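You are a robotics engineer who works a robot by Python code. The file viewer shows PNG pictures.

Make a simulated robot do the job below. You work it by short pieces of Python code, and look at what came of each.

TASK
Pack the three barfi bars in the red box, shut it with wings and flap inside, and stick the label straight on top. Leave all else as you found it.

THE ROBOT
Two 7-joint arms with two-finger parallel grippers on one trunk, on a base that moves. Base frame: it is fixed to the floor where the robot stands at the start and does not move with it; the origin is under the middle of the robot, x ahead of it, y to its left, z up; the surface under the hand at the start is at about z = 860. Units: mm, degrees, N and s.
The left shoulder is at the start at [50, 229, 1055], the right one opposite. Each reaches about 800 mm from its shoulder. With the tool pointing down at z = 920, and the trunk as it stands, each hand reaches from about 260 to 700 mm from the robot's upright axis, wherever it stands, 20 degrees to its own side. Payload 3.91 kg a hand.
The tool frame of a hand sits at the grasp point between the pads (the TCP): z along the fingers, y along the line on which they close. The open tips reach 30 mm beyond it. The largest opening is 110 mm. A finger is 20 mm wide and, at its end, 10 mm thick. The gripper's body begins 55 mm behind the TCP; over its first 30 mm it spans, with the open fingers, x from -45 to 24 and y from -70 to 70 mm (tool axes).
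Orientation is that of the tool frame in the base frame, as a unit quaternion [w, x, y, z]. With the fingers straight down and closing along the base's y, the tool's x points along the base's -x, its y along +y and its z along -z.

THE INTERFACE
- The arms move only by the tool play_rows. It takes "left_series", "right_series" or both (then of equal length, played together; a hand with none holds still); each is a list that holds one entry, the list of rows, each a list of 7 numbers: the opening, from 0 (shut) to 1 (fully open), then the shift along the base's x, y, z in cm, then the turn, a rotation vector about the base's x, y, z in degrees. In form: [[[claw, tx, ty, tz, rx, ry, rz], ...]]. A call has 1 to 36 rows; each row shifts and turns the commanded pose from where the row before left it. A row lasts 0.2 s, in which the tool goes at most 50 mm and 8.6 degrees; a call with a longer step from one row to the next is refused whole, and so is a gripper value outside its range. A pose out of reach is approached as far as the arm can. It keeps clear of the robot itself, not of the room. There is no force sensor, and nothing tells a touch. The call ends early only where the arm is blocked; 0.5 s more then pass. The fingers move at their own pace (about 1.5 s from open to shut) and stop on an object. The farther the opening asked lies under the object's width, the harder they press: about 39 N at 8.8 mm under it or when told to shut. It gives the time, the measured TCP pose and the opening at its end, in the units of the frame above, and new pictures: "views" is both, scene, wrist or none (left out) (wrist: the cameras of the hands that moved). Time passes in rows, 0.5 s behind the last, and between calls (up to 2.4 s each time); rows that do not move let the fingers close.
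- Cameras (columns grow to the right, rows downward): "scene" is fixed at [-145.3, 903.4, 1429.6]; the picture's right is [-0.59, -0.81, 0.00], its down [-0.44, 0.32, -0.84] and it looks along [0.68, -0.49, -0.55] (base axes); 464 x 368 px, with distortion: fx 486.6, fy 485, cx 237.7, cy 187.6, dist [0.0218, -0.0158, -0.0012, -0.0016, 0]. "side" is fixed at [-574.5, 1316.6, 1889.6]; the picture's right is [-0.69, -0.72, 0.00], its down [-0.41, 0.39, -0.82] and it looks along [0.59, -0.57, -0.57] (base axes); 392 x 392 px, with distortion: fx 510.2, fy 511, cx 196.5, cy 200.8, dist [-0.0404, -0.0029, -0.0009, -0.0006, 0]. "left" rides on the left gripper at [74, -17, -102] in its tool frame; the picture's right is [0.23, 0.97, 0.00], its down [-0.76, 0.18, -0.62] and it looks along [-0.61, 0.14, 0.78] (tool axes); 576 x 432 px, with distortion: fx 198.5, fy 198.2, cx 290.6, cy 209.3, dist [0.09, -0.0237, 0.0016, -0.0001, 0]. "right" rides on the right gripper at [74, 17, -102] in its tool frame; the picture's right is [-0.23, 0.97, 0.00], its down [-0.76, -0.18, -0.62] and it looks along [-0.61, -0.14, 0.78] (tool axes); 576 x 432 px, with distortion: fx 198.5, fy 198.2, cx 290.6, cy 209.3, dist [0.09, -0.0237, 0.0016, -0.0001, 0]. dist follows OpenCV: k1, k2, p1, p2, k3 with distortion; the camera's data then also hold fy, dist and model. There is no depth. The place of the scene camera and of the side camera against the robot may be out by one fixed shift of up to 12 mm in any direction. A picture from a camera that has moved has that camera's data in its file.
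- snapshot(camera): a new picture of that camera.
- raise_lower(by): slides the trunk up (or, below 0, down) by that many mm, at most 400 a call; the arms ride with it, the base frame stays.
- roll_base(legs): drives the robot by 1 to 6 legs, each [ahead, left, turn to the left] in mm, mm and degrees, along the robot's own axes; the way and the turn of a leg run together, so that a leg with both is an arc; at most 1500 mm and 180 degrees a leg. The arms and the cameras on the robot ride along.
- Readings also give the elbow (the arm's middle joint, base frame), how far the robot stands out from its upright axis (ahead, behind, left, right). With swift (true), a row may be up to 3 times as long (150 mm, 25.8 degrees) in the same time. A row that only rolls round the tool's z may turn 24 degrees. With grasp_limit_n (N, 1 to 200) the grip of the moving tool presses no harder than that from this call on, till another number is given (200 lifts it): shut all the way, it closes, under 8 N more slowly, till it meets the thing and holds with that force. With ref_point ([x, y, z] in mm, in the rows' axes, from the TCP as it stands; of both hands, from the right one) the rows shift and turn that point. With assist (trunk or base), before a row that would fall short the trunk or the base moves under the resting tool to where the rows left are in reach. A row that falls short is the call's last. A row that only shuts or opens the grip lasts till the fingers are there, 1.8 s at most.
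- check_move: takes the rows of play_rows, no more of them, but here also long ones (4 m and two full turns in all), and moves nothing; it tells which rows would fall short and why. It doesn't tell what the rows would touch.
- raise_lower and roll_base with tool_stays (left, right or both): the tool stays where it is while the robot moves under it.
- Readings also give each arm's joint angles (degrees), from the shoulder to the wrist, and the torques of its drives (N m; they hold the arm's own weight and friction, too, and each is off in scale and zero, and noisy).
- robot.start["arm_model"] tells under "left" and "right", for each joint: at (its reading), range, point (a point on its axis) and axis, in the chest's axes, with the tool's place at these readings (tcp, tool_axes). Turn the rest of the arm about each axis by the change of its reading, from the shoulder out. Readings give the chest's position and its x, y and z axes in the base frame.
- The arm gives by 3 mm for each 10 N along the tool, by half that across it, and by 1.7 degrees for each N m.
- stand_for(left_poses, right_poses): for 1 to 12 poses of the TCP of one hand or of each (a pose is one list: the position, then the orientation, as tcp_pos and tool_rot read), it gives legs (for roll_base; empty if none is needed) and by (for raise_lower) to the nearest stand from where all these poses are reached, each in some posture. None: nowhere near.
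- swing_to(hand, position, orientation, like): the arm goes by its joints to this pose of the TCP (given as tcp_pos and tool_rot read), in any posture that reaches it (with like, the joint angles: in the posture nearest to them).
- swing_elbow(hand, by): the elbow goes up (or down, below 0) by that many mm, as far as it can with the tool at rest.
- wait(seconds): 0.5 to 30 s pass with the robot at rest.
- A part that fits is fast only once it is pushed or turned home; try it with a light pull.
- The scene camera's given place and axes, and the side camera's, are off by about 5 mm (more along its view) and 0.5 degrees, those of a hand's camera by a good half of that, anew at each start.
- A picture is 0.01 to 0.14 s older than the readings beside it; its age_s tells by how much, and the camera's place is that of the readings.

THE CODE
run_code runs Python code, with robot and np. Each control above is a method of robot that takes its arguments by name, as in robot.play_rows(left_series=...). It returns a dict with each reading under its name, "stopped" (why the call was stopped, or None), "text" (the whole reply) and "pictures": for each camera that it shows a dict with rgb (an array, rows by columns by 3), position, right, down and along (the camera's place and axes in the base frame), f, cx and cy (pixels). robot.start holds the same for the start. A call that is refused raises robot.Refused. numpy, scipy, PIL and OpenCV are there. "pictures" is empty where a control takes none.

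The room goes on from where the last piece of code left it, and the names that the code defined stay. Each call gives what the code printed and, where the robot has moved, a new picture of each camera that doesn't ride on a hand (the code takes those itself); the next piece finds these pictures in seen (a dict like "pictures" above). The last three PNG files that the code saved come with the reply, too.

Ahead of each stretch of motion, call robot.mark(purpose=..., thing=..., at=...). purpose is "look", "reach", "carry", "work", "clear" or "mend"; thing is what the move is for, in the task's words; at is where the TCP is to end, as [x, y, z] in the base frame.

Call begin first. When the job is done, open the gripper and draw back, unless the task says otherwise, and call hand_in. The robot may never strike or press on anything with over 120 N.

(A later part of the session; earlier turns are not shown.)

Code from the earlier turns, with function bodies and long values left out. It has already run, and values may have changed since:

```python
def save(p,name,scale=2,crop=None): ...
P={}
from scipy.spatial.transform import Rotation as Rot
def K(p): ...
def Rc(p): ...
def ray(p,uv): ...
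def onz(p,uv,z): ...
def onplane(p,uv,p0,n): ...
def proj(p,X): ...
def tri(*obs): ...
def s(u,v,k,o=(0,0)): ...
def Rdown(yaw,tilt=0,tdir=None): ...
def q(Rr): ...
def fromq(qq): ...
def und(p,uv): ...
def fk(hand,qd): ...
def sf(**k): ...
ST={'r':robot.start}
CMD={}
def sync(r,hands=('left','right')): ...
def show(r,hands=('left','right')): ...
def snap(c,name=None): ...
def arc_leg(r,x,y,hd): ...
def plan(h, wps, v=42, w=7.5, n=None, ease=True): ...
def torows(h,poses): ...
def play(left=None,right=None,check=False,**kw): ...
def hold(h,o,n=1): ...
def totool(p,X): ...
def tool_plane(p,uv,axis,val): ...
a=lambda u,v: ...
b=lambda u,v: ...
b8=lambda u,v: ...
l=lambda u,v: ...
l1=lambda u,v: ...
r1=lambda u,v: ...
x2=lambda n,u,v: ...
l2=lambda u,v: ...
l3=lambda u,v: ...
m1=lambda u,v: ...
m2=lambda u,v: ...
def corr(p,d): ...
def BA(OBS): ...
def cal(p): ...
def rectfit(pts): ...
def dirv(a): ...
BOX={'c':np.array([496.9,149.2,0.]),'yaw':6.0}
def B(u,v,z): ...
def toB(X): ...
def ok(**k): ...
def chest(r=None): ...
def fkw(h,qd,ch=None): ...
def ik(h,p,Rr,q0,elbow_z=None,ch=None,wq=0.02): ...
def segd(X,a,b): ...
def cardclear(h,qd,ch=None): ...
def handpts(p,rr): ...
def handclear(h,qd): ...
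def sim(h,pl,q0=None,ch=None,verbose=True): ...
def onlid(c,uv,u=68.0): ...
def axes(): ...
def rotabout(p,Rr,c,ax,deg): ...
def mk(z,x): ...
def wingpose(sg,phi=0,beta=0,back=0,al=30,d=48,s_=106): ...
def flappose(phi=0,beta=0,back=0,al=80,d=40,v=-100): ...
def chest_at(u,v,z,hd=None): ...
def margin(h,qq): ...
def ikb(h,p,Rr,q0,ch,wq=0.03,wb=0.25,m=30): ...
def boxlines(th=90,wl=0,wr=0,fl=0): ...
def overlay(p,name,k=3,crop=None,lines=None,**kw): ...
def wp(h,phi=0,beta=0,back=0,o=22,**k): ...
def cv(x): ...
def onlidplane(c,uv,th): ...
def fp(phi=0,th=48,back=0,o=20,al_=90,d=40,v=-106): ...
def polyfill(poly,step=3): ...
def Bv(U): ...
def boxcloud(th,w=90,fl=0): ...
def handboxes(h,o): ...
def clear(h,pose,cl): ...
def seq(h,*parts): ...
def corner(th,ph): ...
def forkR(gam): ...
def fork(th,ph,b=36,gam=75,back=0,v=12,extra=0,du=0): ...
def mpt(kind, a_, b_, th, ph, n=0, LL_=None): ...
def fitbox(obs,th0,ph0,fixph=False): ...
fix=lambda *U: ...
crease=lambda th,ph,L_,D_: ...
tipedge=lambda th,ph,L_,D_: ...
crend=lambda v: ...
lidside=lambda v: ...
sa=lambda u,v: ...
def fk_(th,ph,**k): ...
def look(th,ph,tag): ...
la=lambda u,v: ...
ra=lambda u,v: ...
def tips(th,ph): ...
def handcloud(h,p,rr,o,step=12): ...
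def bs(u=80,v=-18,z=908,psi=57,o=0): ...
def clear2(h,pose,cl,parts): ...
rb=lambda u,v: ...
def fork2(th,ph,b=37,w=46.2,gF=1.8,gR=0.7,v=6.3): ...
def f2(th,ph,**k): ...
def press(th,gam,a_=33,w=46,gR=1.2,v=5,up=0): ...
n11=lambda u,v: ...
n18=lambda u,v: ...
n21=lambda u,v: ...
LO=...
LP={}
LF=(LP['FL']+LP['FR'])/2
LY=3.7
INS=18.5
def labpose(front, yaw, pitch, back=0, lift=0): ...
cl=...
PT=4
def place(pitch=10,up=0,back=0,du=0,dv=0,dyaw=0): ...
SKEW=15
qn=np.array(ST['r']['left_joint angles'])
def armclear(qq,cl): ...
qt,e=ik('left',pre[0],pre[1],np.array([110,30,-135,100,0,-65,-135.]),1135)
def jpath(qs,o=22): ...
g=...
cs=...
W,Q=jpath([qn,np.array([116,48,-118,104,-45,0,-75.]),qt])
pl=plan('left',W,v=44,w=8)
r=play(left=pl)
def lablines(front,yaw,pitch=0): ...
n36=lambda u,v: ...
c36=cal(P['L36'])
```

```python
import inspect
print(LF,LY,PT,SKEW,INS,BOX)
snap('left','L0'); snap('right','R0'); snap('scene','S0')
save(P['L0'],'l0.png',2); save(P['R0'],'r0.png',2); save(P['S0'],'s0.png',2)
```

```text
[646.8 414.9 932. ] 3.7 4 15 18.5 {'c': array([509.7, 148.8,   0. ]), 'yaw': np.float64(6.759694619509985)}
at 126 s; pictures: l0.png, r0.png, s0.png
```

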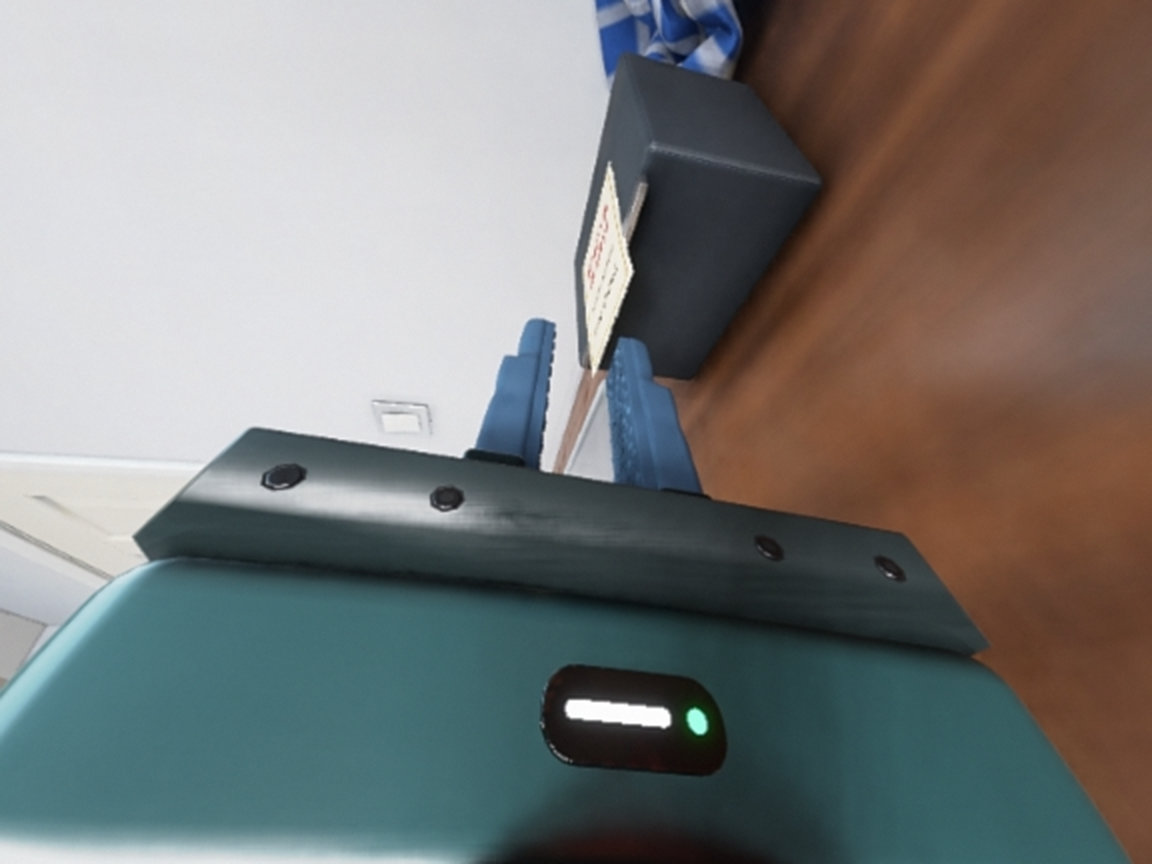

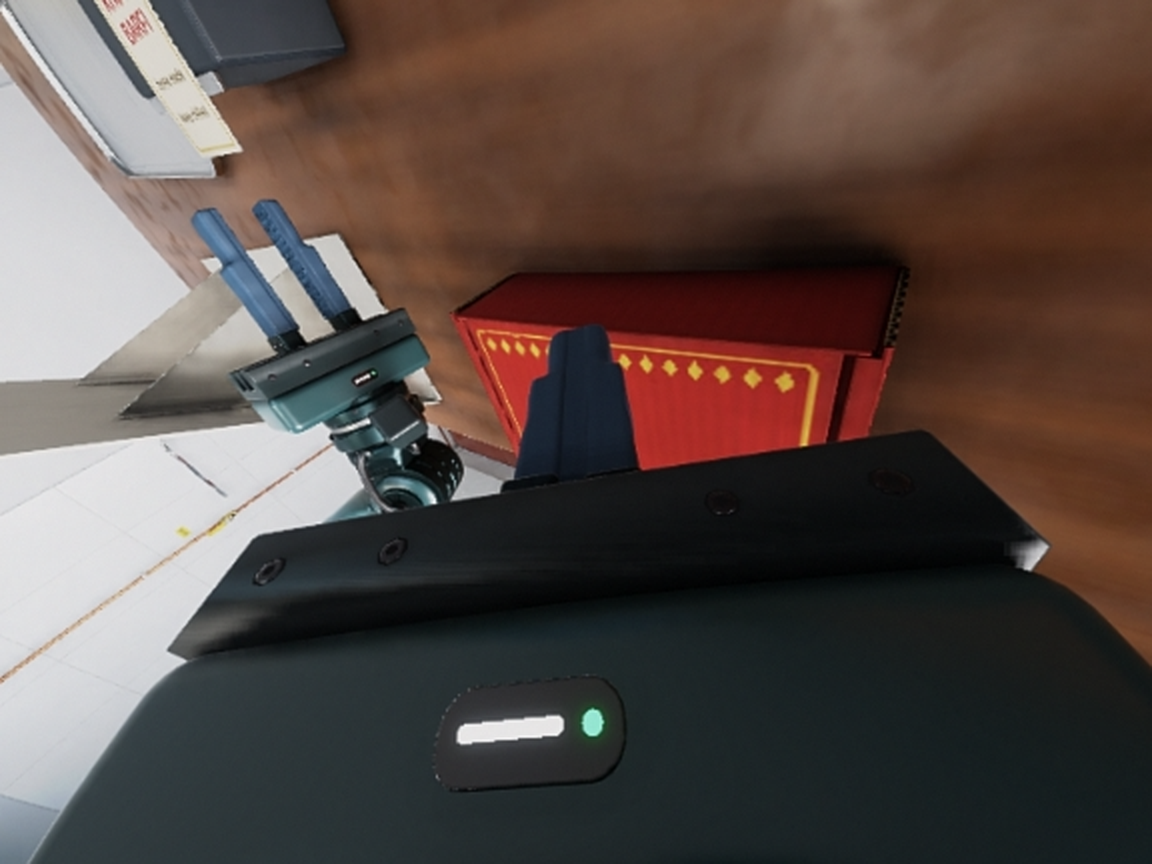

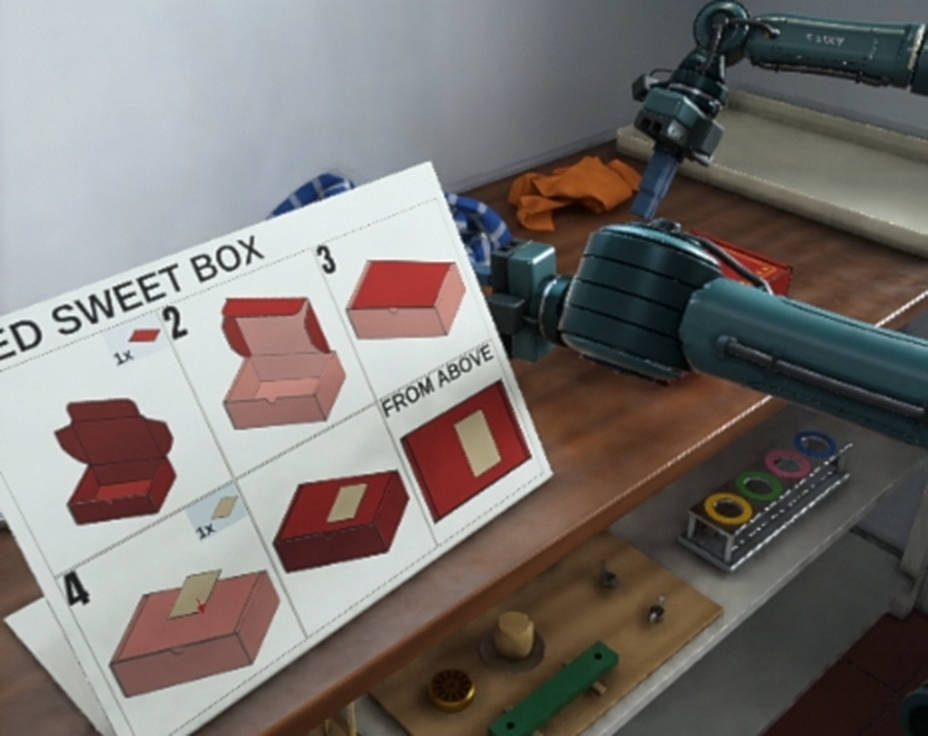

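```python
LF=np.array([646.0,415.3,934.5]);LY=4.3
overlay(P['L0'],'l0.png',6,(250,60,350,210),lines=lablines(LF,LY))
overlay(P['R0'],'r0.png',6,(20,0,180,130),lines=lablines(LF,LY))
g=labpose(LF,LY,PT,lift=0.0)
print(g[0],CMD['left'][0])
m=labpose(LF,LY,PT,back=25,lift=2)
path=plan('left',[(m[0],m[1],22),(g[0],g[1],20)],v=14,w=3)
print(len(path),ok(left=path))
for k in ('box','card','holder','rhand'):
    print(k,[round(float(np.min(clear('left',pp,cl[k]))),1) if np.ndim(clear('left',pp,cl[k]))==0 else clear('left',pp,cl[k]) for pp in path[-1:]])
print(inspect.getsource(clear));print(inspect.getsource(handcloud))
```

```text
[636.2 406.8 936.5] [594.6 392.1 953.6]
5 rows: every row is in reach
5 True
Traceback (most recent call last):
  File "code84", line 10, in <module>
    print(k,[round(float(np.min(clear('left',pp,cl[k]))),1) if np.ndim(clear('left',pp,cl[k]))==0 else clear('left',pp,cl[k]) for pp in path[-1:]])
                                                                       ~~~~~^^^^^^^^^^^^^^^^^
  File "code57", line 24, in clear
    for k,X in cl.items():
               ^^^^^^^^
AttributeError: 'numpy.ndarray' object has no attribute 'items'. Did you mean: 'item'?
at 126 s; pictures: scene, side, l0.png, r0.png
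```

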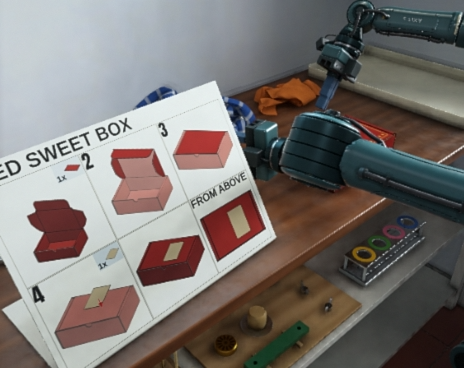

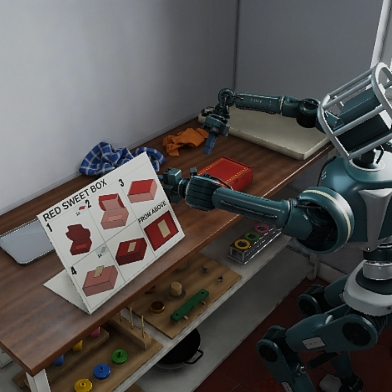

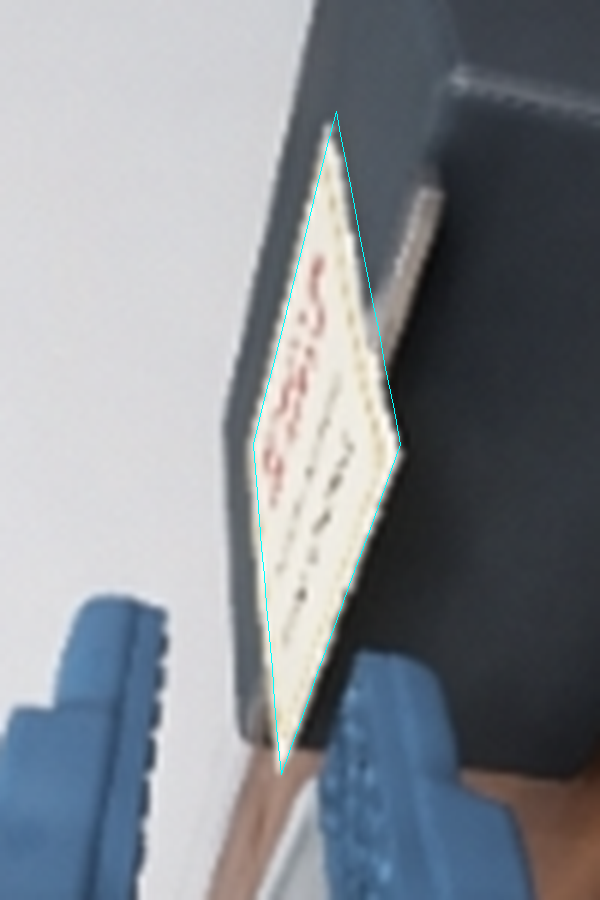

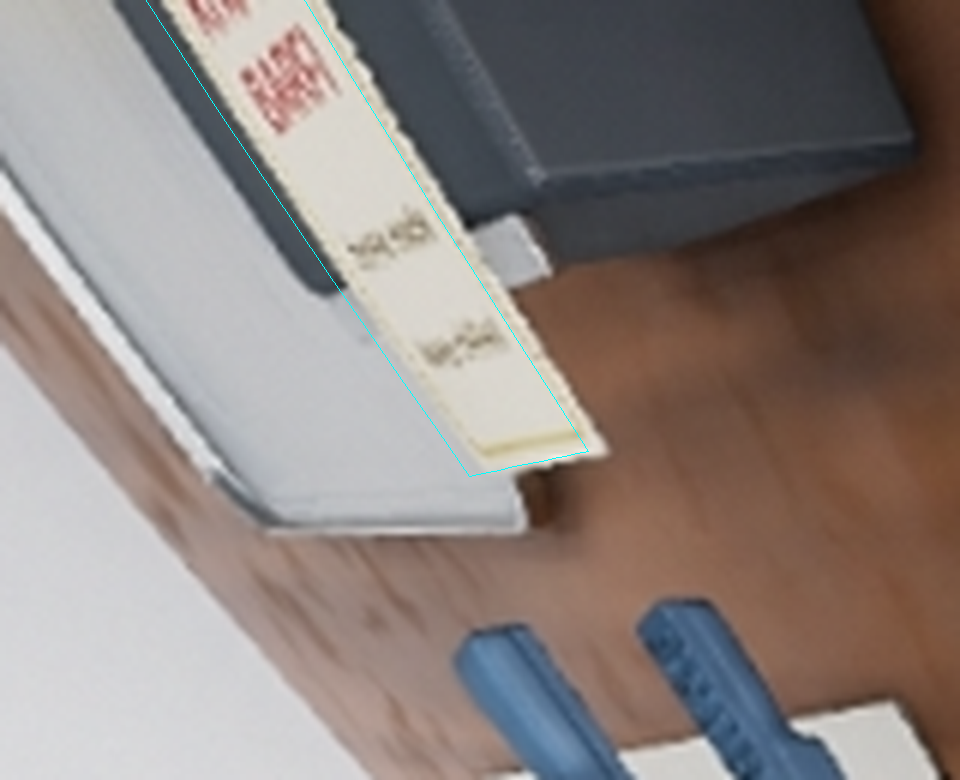

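```python
for pp in path: print(np.round(pp[0],1),clear('left',pp,cl))
print({k:(v.min(0).round(0),v.max(0).round(0)) for k,v in cl.items()})
```

```text
[598.9 393.7 949. ] ([(np.float64(24.4), 'box', 'cam'), (np.float64(41.1), 'box', 'wrist'), (np.float64(42.8), 'holder', 'f+tip')], 884)
[608.4 397.  941.9] ([(np.float64(17.2), 'box', 'cam'), (np.float64(32.8), 'holder', 'f+tip'), (np.float64(36.4), 'holder', 'f-tip')], 876)
[618.8 400.7 938.7] ([(np.float64(14.2), 'box', 'cam'), (np.float64(22.1), 'holder', 'f+tip'), (np.float64(25.8), 'holder', 'f-tip')], 872)
[630.1 404.7 936.8] ([(np.float64(10.7), 'holder', 'f+tip'), (np.float64(13.6), 'box', 'cam'), (np.float64(15.8), 'holder', 'f-tip')], 870)
[636.2 406.8 936.5] ([(np.float64(4.8), 'holder', 'f+tip'), (np.float64(12.4), 'holder', 'f-tip'), (np.float64(14.1), 'box', 'cam')], 870)
{'box': (array([429.,  34., 865.]), array([591., 263., 925.])), 'card': (array([316., 441., 863.]), array([ 574.,  882., 1124.])), 'holder': (array([669., 357., 860.]), array([785., 484., 931.])), 'rhand': (array([546., -40., 961.]), array([ 707.,  157., 1209.]))}
at 126 s; pictures: none, as the robot has not moved
```

```python
robot.mark(purpose='reach',thing='label',at=[float(x) for x in g[0]])
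r=play(left=path)
print(cardclear('left',r['left_joints']) if 'left_joints' in r else r.keys())
snap('left','L1'); snap('right','R1')
overlay(P['L1'],'l0.png',5,(230,60,370,260),lines=lablines(LF,LY))
overlay(P['R1'],'r0.png',6,(20,0,180,150),lines=lablines(LF,LY))
```

```text
NOTE ["left joints allow a turn about the tool's z of: [40.0, -360.0]"]
t 127.3 stopped None base [-35.9, 98.6, 6.2] chest [-36.3, 96.8, 1068.5]
left [634.9 408.1 935.1] err [-1.3  1.3 -1.4] [ 0.3 -0.3  0.1] open 20.1 elbow [247.5, 492.4, 1104.4] 
   q [100.5, 28.9, -130.0, 83.3, 1.2, -62.8, -145.9] tq [15.43, -1.11, 5.57, -1.56, -0.72, -0.34, 0.11]
dict_keys(['stopped', 'text', 'clock', 'left_tcp_pos', 'left_tool_rot', 'left_opening', 'left_joint angles', 'left_joint torques', 'left_elbow', 'right_tcp_pos', 'right_tool_rot', 'right_opening', 'right_joint angles', 'right_joint torques', 'right_elbow', "left joints allow a turn about the tool's z of", 'trunk travel left (down, up)', 'robot x, y, heading', 'stands out', 'chest position', 'chest axes', 'pictures'])
at 127 s; pictures: scene, side, l0.png, r0.png
```

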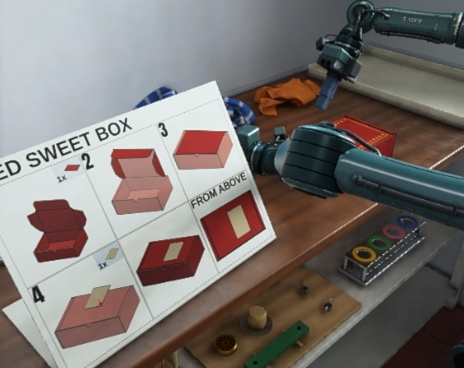

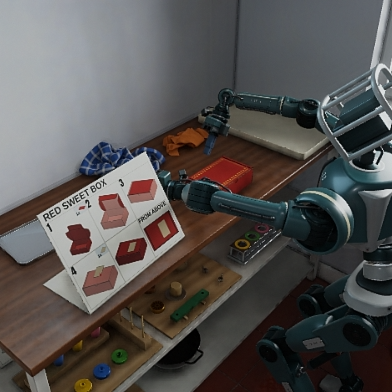

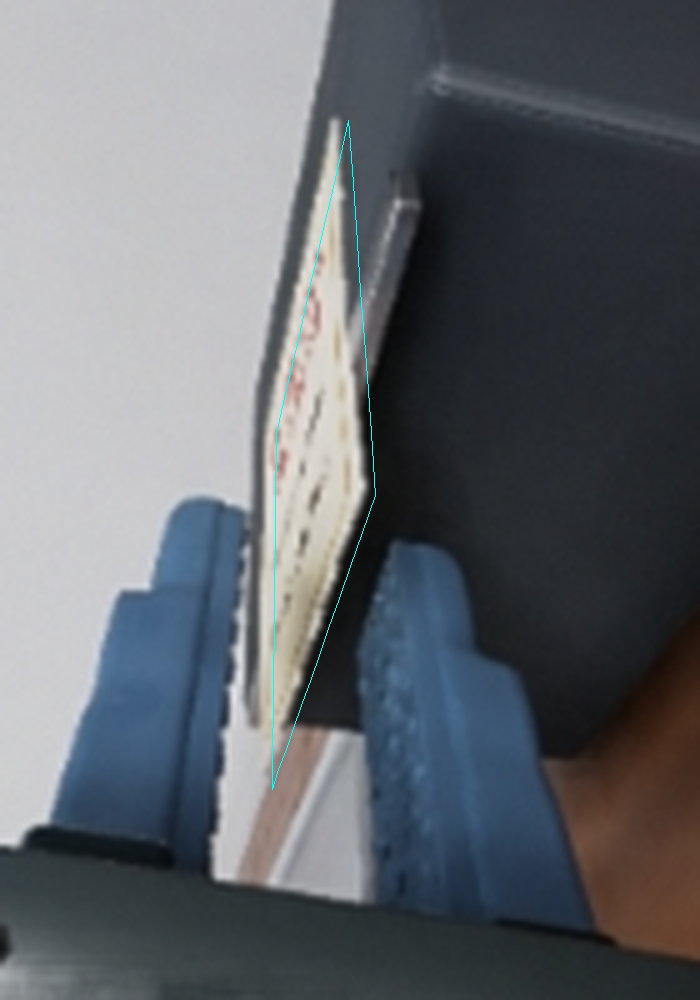

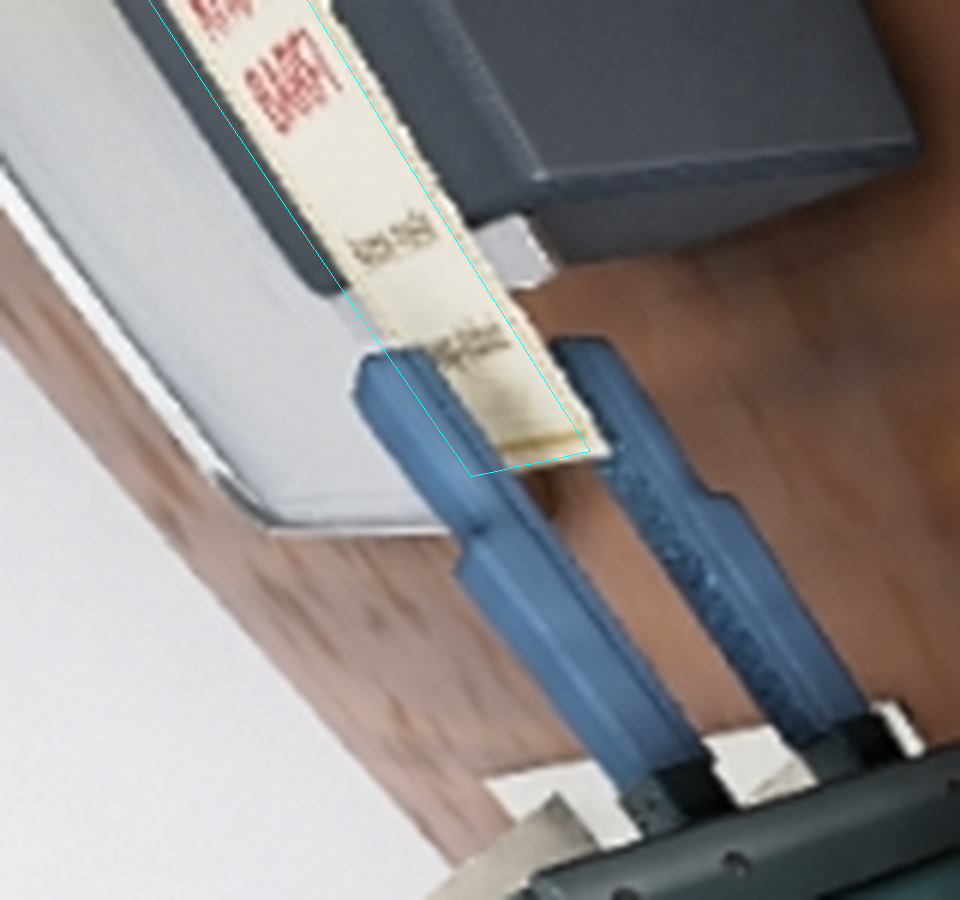

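```python
robot.mark(purpose='reach',thing='label',at=[637.,406.,939.5])
p0,R0,_=CMD['left']
p1=p0+np.array([1.0,-0.8,3.2])
path=[(p1,R0,10/110.),(p1,R0,0.)]
r=play(left=path,grasp_limit_n=25)
print(cardclear('left',r['left_joint angles']))
snap('left','L2'); snap('right','R2')
overlay(P['L2'],'l0.png',5,(230,60,370,260),lines=lablines(LF+[0,0,1.2],LY))
overlay(P['R2'],'r0.png',6,(20,0,180,150),lines=lablines(LF,LY))
```

```text
NOTE ["left joints allow a turn about the tool's z of: [40.0, -360.0]"]
t 132.2 stopped None base [-35.9, 98.6, 6.2] chest [-36.3, 96.8, 1068.5]
left [635.8 404.6 940.2] err [-1.4 -1.4  0.5] [ 0.2 -0.3 -0.1] open 0.5 elbow [249.0, 493.1, 1107.7] 
   q [100.8, 28.7, -129.8, 83.2, 1.7, -62.7, -146.3] tq [15.72, -0.77, 5.84, -1.39, -0.63, -0.48, 0.06]
[231, 84, 108, 194]
at 132 s; pictures: scene, side, l0.png, r0.png
```

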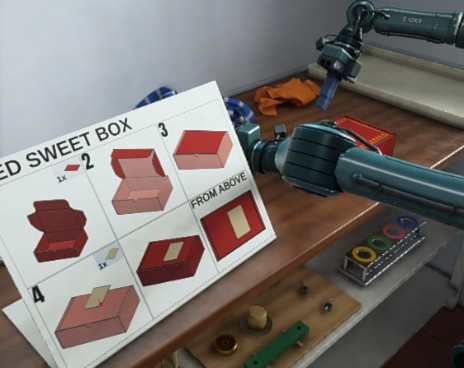

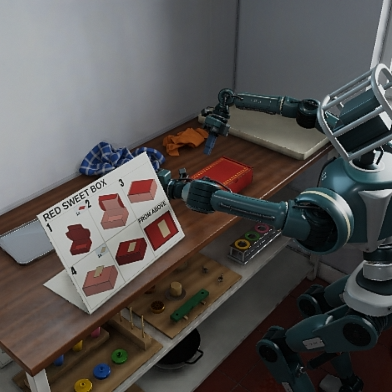

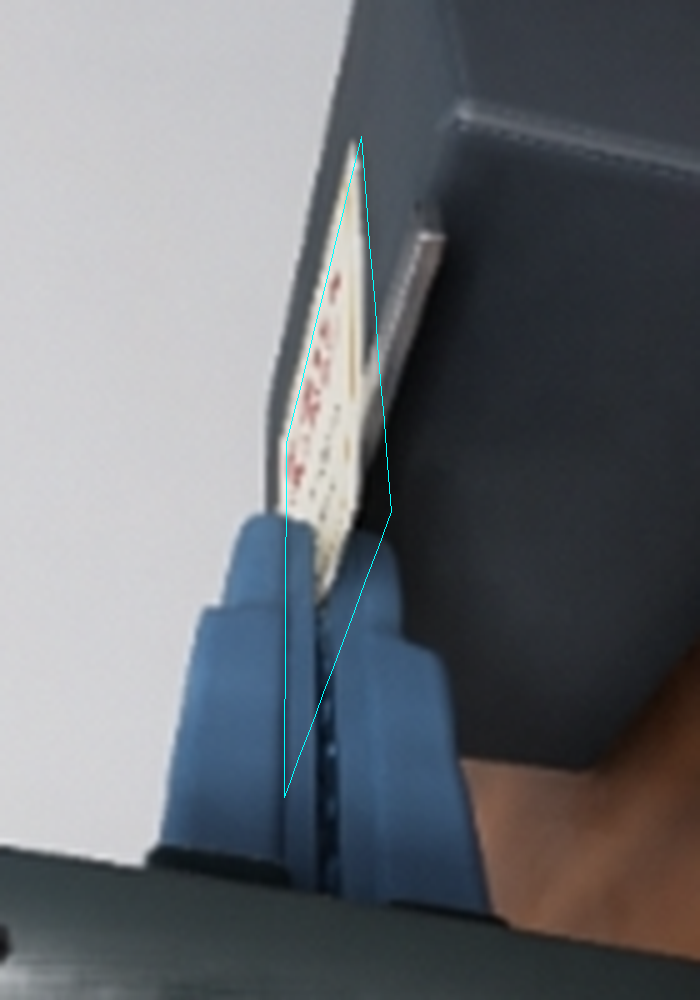

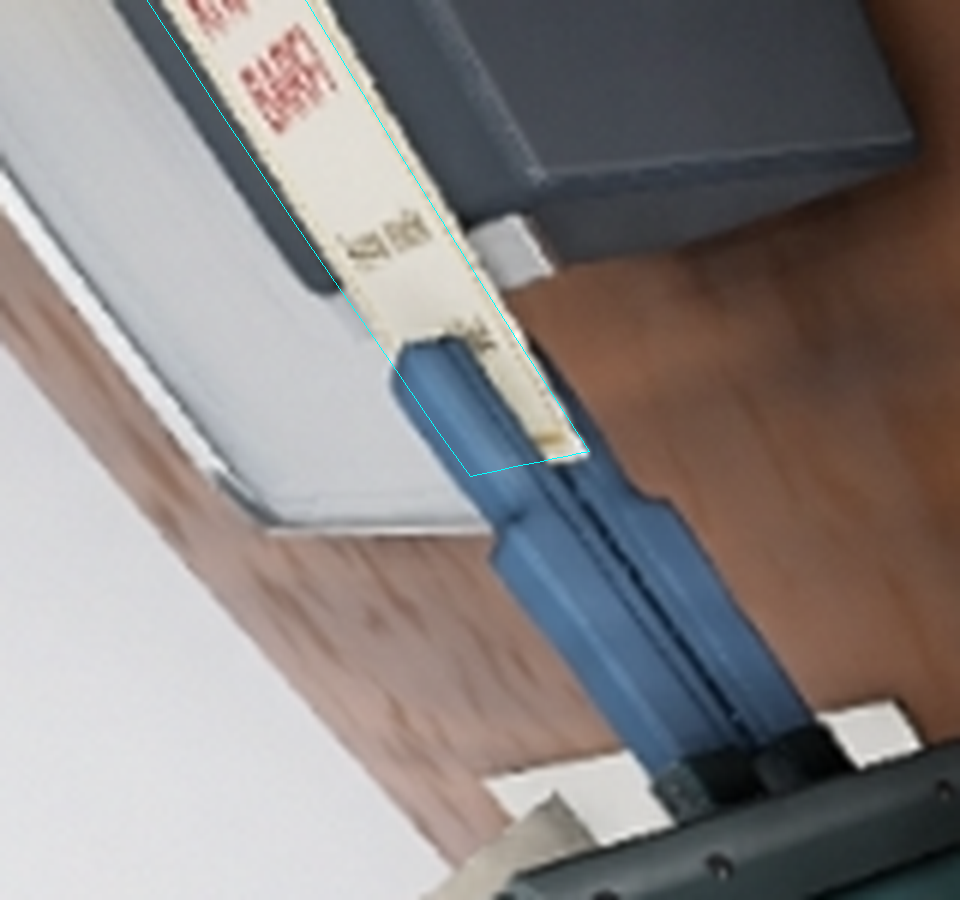

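```python
p0,R0,_=CMD['left']
piv=LF+92*dirv(LY)
ax=dirv(LY+90)
def peel(a,up=0,back=0):
    Q=Rot.from_rotvec(ax*np.radians(a))
    return piv+Q.apply(p0-piv)+[0,0,up]-back*dirv(LY),Q*R0,0
w=[peel(5,1),peel(9,5),peel(11,16,2)]
path=plan('left',w,v=9,w=3)
print(len(path),[np.round(x[0],1) for x in path])
robot.mark(purpose='carry',thing='label',at=[float(x) for x in path[-1][0]])
if ok(left=path):
    r=play(left=path)
    print(cardclear('left',r['left_joint angles']))
snap('left','L3'); snap('right','R3')
overlay(P['L3'],'l0.png',4,(200,40,420,280),lines=lablines(LF+[0,0,1.2],LY))
overlay(P['R3'],'r0.png',5,(0,0,200,170),lines=lablines(LF,LY))
```

```text
6 [array([637.4, 406. , 942. ]), array([637.9, 406. , 947.6]), array([638.7, 406.1, 954.5]), array([639.2, 406.1, 962.5]), array([638.7, 406.1, 970.7]), array([638.1, 406. , 975. ])]
6 rows: every row is in reach
NOTE ["left joints allow a turn about the tool's z of: [20.0, -360.0]"]
t 133.7 stopped None base [-35.9, 98.6, 6.2] chest [-36.3, 96.8, 1068.5]
left [635.2 404.7 973. ] err [-2.9 -1.3 -2. ] [-0.2 -0.2  0.1] open 0.5 elbow [237.5, 497.2, 1148.6] 
   q [109.2, 29.6, -129.4, 85.0, 20.8, -55.3, -161.1] tq [15.43, -0.91, 5.84, -1.64, -0.62, -0.2, 0.03]
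[259, 102, 104, 187]
at 134 s; pictures: scene, side, l0.png, r0.png
```

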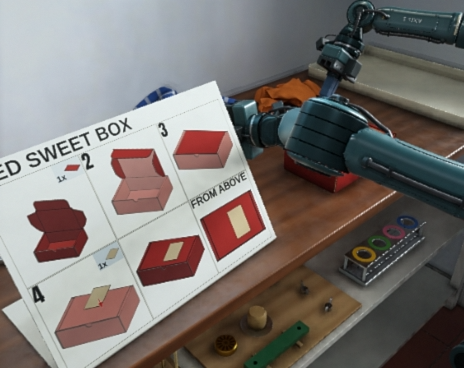

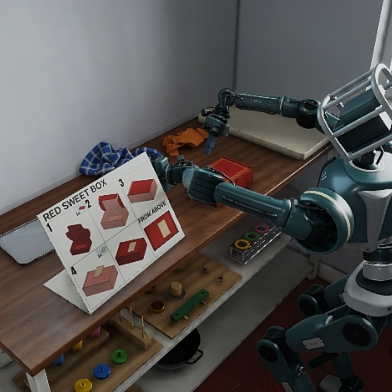

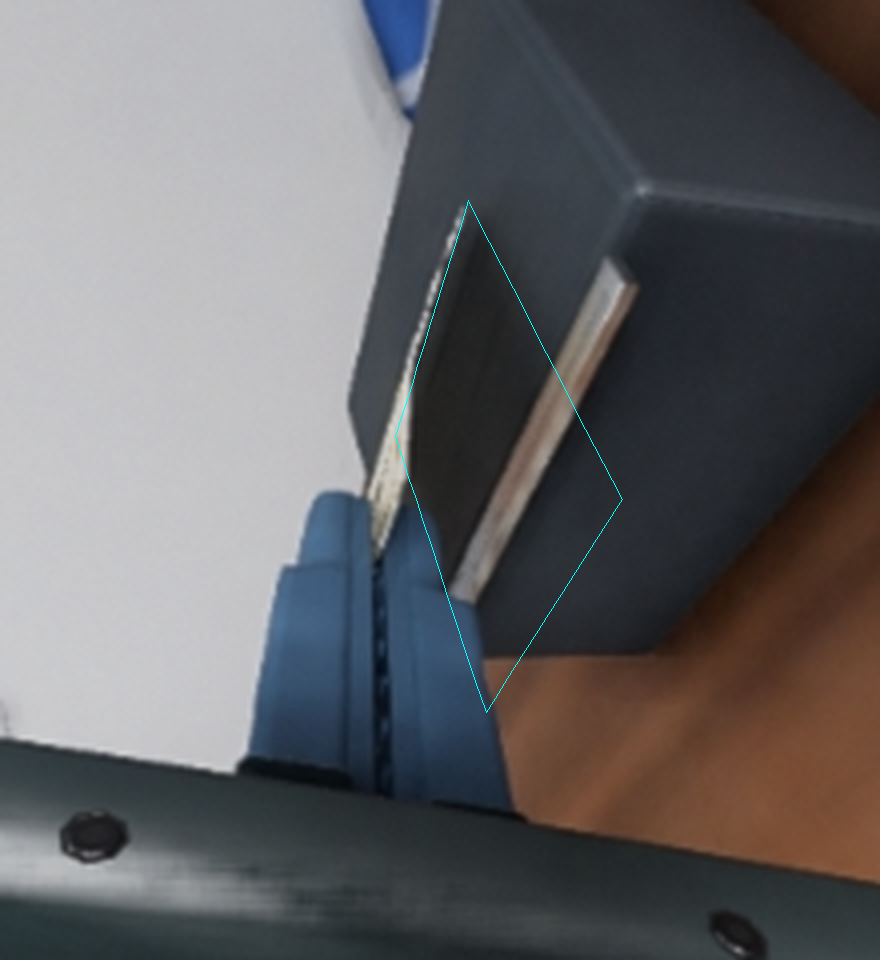

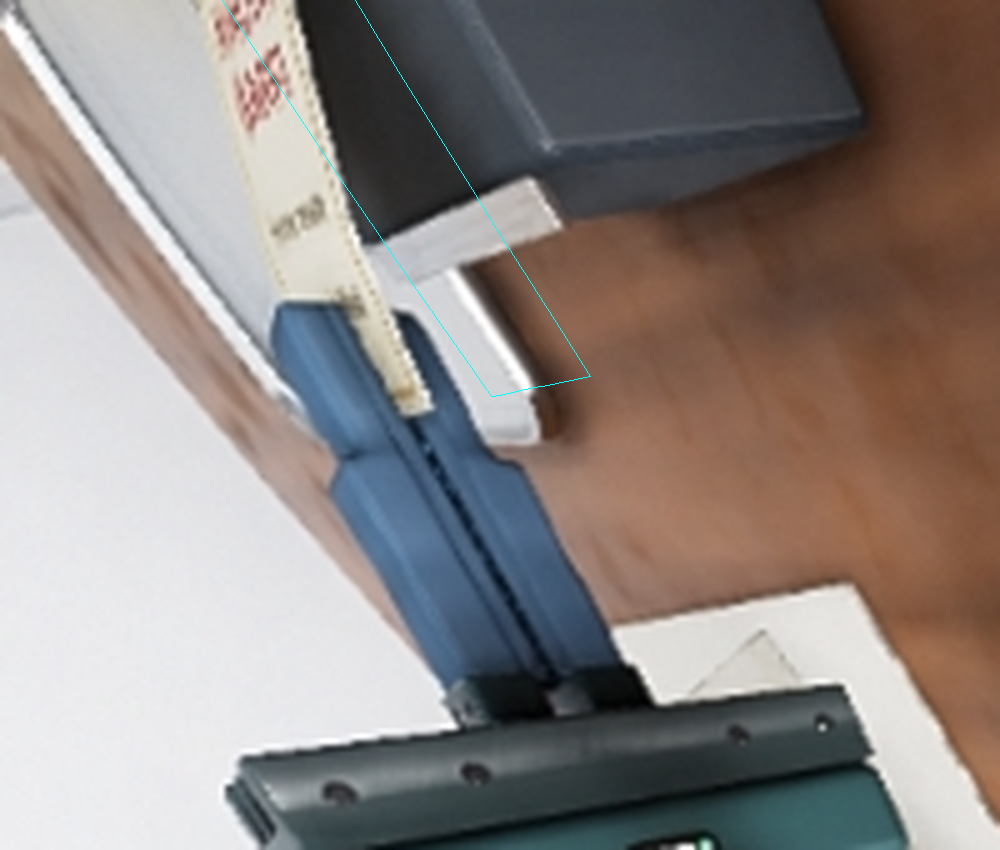

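```python
p0,R0,_=CMD['left']
tip=p0+R0.apply([0,0,30])
Q=Rot.from_rotvec(dirv(LY+90)*np.radians(-5))
R1=Q*R0;p1=tip+[2,-2,27]-R1.apply([0,0,30])
path=plan('left',[(p1,R1,0)],v=11,w=3)
print(len(path),[np.round(x[0],1) for x in path])
robot.mark(purpose='carry',thing='label',at=[float(x) for x in path[-1][0]])
if ok(left=path):
    r=play(left=path)
    print(cardclear('left',r['left_joint angles']))
snap('left','L4'); snap('right','R4')
overlay(P['L4'],'l0.png',4,(200,40,420,280),lines=lablines(LF+[0,0,1.2],LY))
overlay(P['R4'],'r0.png',5,(0,0,200,170),lines=lablines(LF,LY))
```

```text
4 [array([638.3, 405.7, 979.1]), array([638.8, 405. , 987.3]), array([639.3, 404.3, 995.4]), array([639.5, 404. , 999.5])]
4 rows: every row is in reach
NOTE ["left joints allow a turn about the tool's z of: [30.0, -360.0]"]
t 134.8 stopped None base [-35.9, 98.6, 6.2] chest [-36.2, 96.8, 1068.5]
left [638.4 403.4 998.9] err [-1.1 -0.6 -0.6] [ 0.1 -0.3 -0.2] open 0.5 elbow [236.3, 497.2, 1151.2] 
   q [109.9, 29.9, -128.5, 85.6, 16.3, -57.4, -158.5] tq [15.34, -1.69, 6.1, -2.36, -0.78, -0.36, 0.11]
[262, 107, 105, 186]
at 135 s; pictures: scene, side, l0.png, r0.png
```

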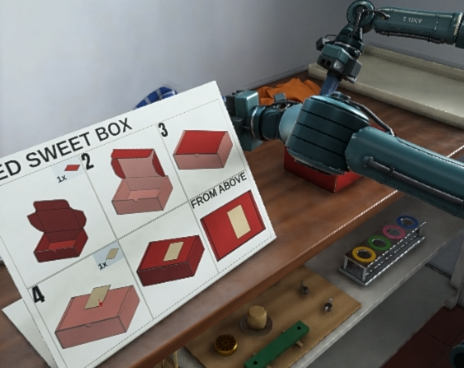

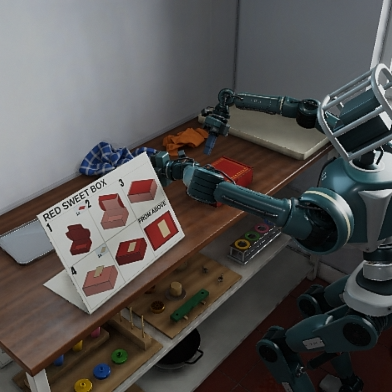

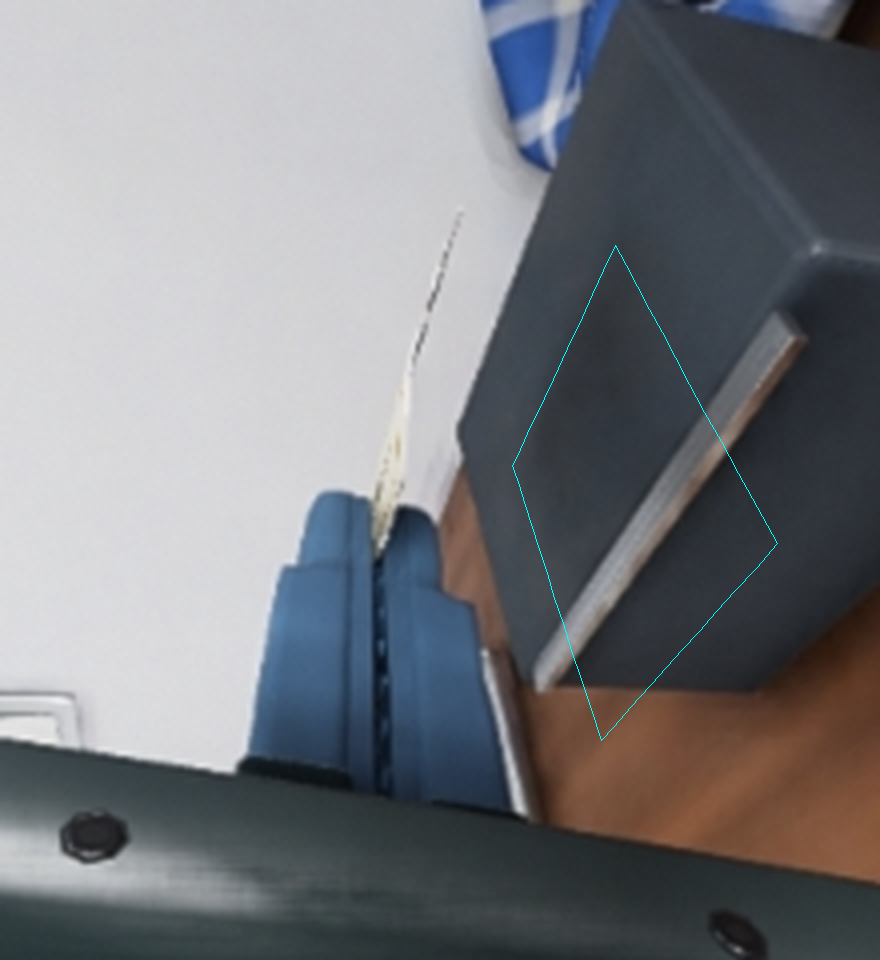

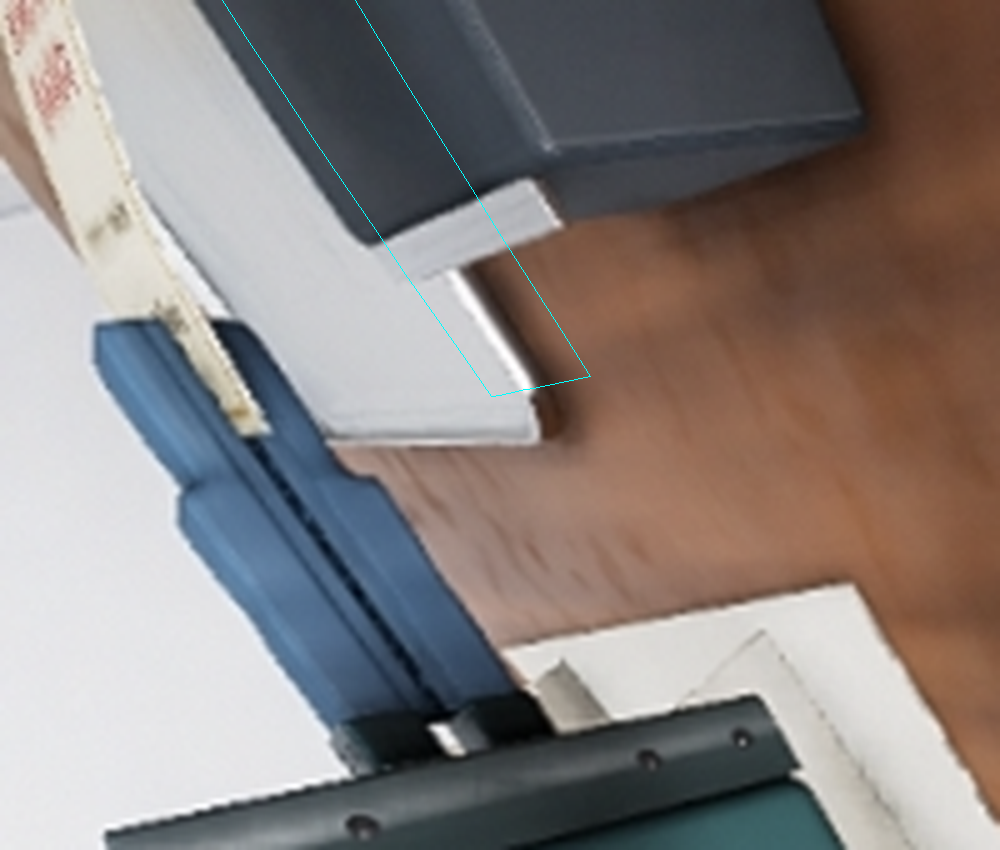

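```python
print(handboxes('left',0))
# label frame in the tool frame at the pinch
pG,RG=P['L2']['tcp'],P['L2']['rot']
ex=RG.inv().apply(dirv(LY));ex[1]=0;ex/=np.linalg.norm(ex)
f=RG.inv().apply(LF+[0,0,4]-pG);print('front in tool',f,'dir',ex,np.degrees(np.arctan2(ex[0],ex[2])))
f[1]=0
LAB={'f':f,'ex':ex}
def labshape(pose,droop=12,ds=0,dw=0,dyaw=0,n=10,L=91.,W=61.):
    p,R=pose[:2]
    e=Rot.from_rotvec([0,-np.radians(dyaw),0]).apply(LAB['ex']);dn=np.array([0,1.,0]);wv=np.cross(-dn,e)
    S=np.linspace(0,L,n+1);s0=19.
    ss=np.linspace(0,L,200);t=np.clip((ss-s0)/(L-s0),0,1)
    th=droop/(L-s0)*(4/3)*(1-(1-t)**3)
    X=np.cumsum(np.cos(th))*L/200;Z=np.cumsum(np.sin(th))*L/200
    X-=X[0];X*=200/199
    C=LAB['f']+ds*e+dw*wv+np.outer(np.interp(S,ss,X),e)+np.outer(np.interp(S,ss,Z),dn)
    return p+R.apply(C+W/2*wv),p+R.apply(C-W/2*wv)   # left edge, right edge
pose=(P['L4']['tcp'],P['L4']['rot'])
print(pose[1].apply([0,1,0]))
c=cal(P['L4'])
for d in (0,6,9,12,15):
    l,rr=labshape(pose,d);print(d,proj(c,rr[-1]).round(1),proj(c,l[-1]).round(1),rr[-1].round(1),l[-1].round(1))
print('seen',np.array([461,209])/4+[200,40]-.5)
save(P['L4'],'l0.png',2);save(P['R4'],'r0.png',2)
```

```text
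{'body': [(-45, -70, -135), (24, 70, -55)], 'cam': [(58, -41, -128), (100, 7, -85)], 'brk': [(20, -29, -140), (70, -5, -105)], 'wrist': [(-42, -42, -232), (42, 42, -135)], 'f+tip': [(-10, 0.0, 5), (10, 10.0, 30)], 'f+': [(-10, 0.0, -55), (10, 15.0, 5)], 'f-tip': [(-10, -10.0, 5), (10, -0.0, 30)], 'f-': [(-10, -15.0, -55), (10, -0.0, 5)]}
front in tool [-6.7  1.  13.2] dir [0.3 0.  1. ] 14.918579028444444
[-0.2 -0.  -1. ]
0 [[304.6  90. ]] [[289.  150.3]] [740.2 390.2 981.6] [735.8 451.1 981.7]
6 [[311.5  92. ]] [[294.4 151.7]] [738.9 390.2 975.8] [734.5 451.  975.8]
9 [[315.   93.2]] [[297.  152.5]] [738.1 390.1 972.9] [733.6 450.9 973. ]
12 [[318.3  94.4]] [[299.6 153.4]] [737.1 390.  970.1] [732.6 450.9 970.1]
15 [[321.7  95.6]] [[302.2 154.3]] [736.  389.9 967.3] [731.5 450.8 967.3]
seen [314.8  91.8]
at 135 s; pictures: l0.png, r0.png
```

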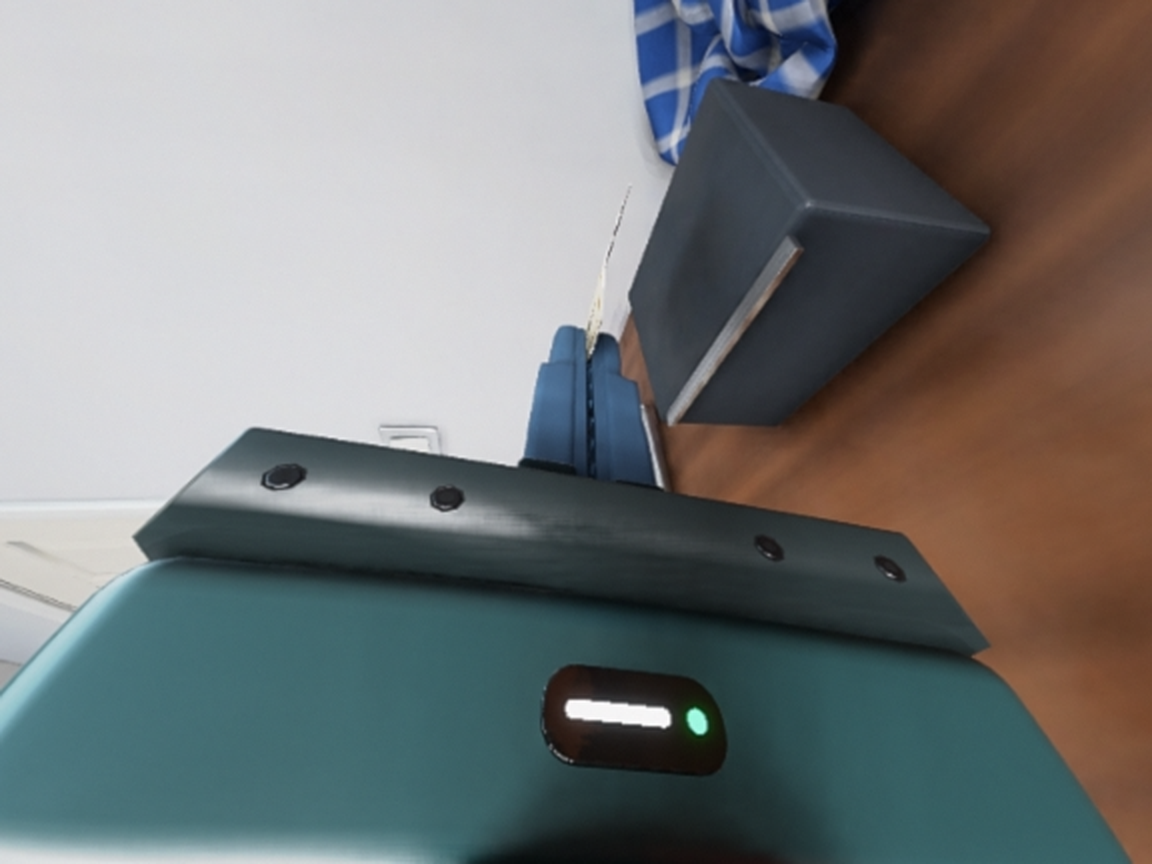

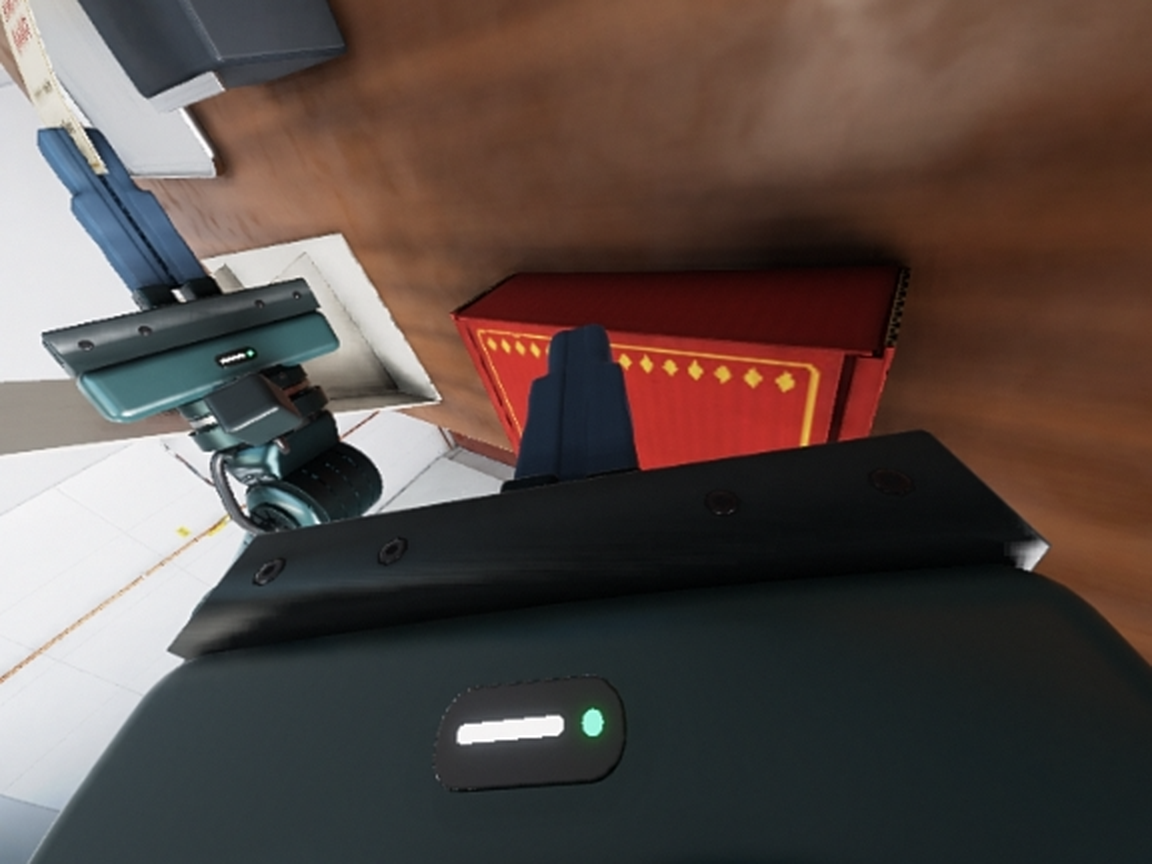

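```python
DR=9.
def place2(pitch=10,up=0,du=0,dv=0,dyaw=0,droop=None):
    # pose that puts the middle of the drooping far edge at the target
    _,R=labpose(LF,BOX['yaw']+dyaw,pitch)
    l,rr=labshape((np.zeros(3),R),DR if droop is None else droop)
    return B(45.5+du,-19+dv,927.3+up)-(l[-1]+rr[-1])/2,R
pre=place2(10,14)
print('pre',pre[0],toB(pre[0]+pre[1].apply([0,0,30])))
print(CMD['left'][0],toB(CMD['left'][0]),toB(pre[0]))
print(ST['r']['right_joint angles'],ST['r']['right_elbow'])
print([ (j['range']) for j in robot.start['arm_model']['right']['joints']] if 'joints' in robot.start['arm_model']['right'] else robot.start['arm_model']['right'])
for psi in (90,80,70):
    path=plan('right',[bs(40,-19,985,psi),bs(36,-19,926,psi),bs(-38,-19,926,psi)],v=30,w=7)
    print(psi,ok(right=path))
```

```text
pre [460.7 113.7 967.7] [-24.3 -21.3 962.7]
[639.5 404.  999.5] [158.9 238.2 999.5] [-52.8 -29.  967.7]
[103.1, 8.1, -107.8, 34.8, -39.0, 78.6, 21.2] [342.5, -120.0, 1134.2]
{'at': [109.8, 16.76, -72.42, 99.58, -66.21, 108.51, -90.21], 'range': [[-66.0, 170.0], [-23.0, 147.0], [-147.0, 147.0], [2.0, 144.0], [-164.0, 164.0], [-115.0, 115.0], [-172.0, 172.0]], 'point': [[50.0, -164.6, 0.0], [50.0, -229.0, 0.0], [133.8, -255.8, 30.2], [332.4, -300.1, 108.1], [351.1, -211.8, 146.3], [352.0, -18.4, 211.2], [352.0, -18.3, 156.2]], 'axis': [[0.0, -1.0, 0.0], [0.3387, 0.0, -0.9409], [0.9009, -0.2884, 0.3243], [-0.4048, -0.2893, 0.8674], [0.0042, 0.948, 0.3181], [-1.0, 0.0045, -0.0002], [0.0002, 0.0008, -1.0]], 'slides': [False, False, False, False, False, False, False], 'tcp': [352.0, -18.2, 21.2], 'tool_axes': [[-1.0, 0.0008, -0.0002], [0.0008, 1.0, 0.0008], [0.0002, 0.0008, -1.0]]}
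11 rows: every row is in reach
90 True
9 rows: every row is in reach
80 True
8 rows: every row is in reach
70 True
at 135 s; pictures: scene, side
```

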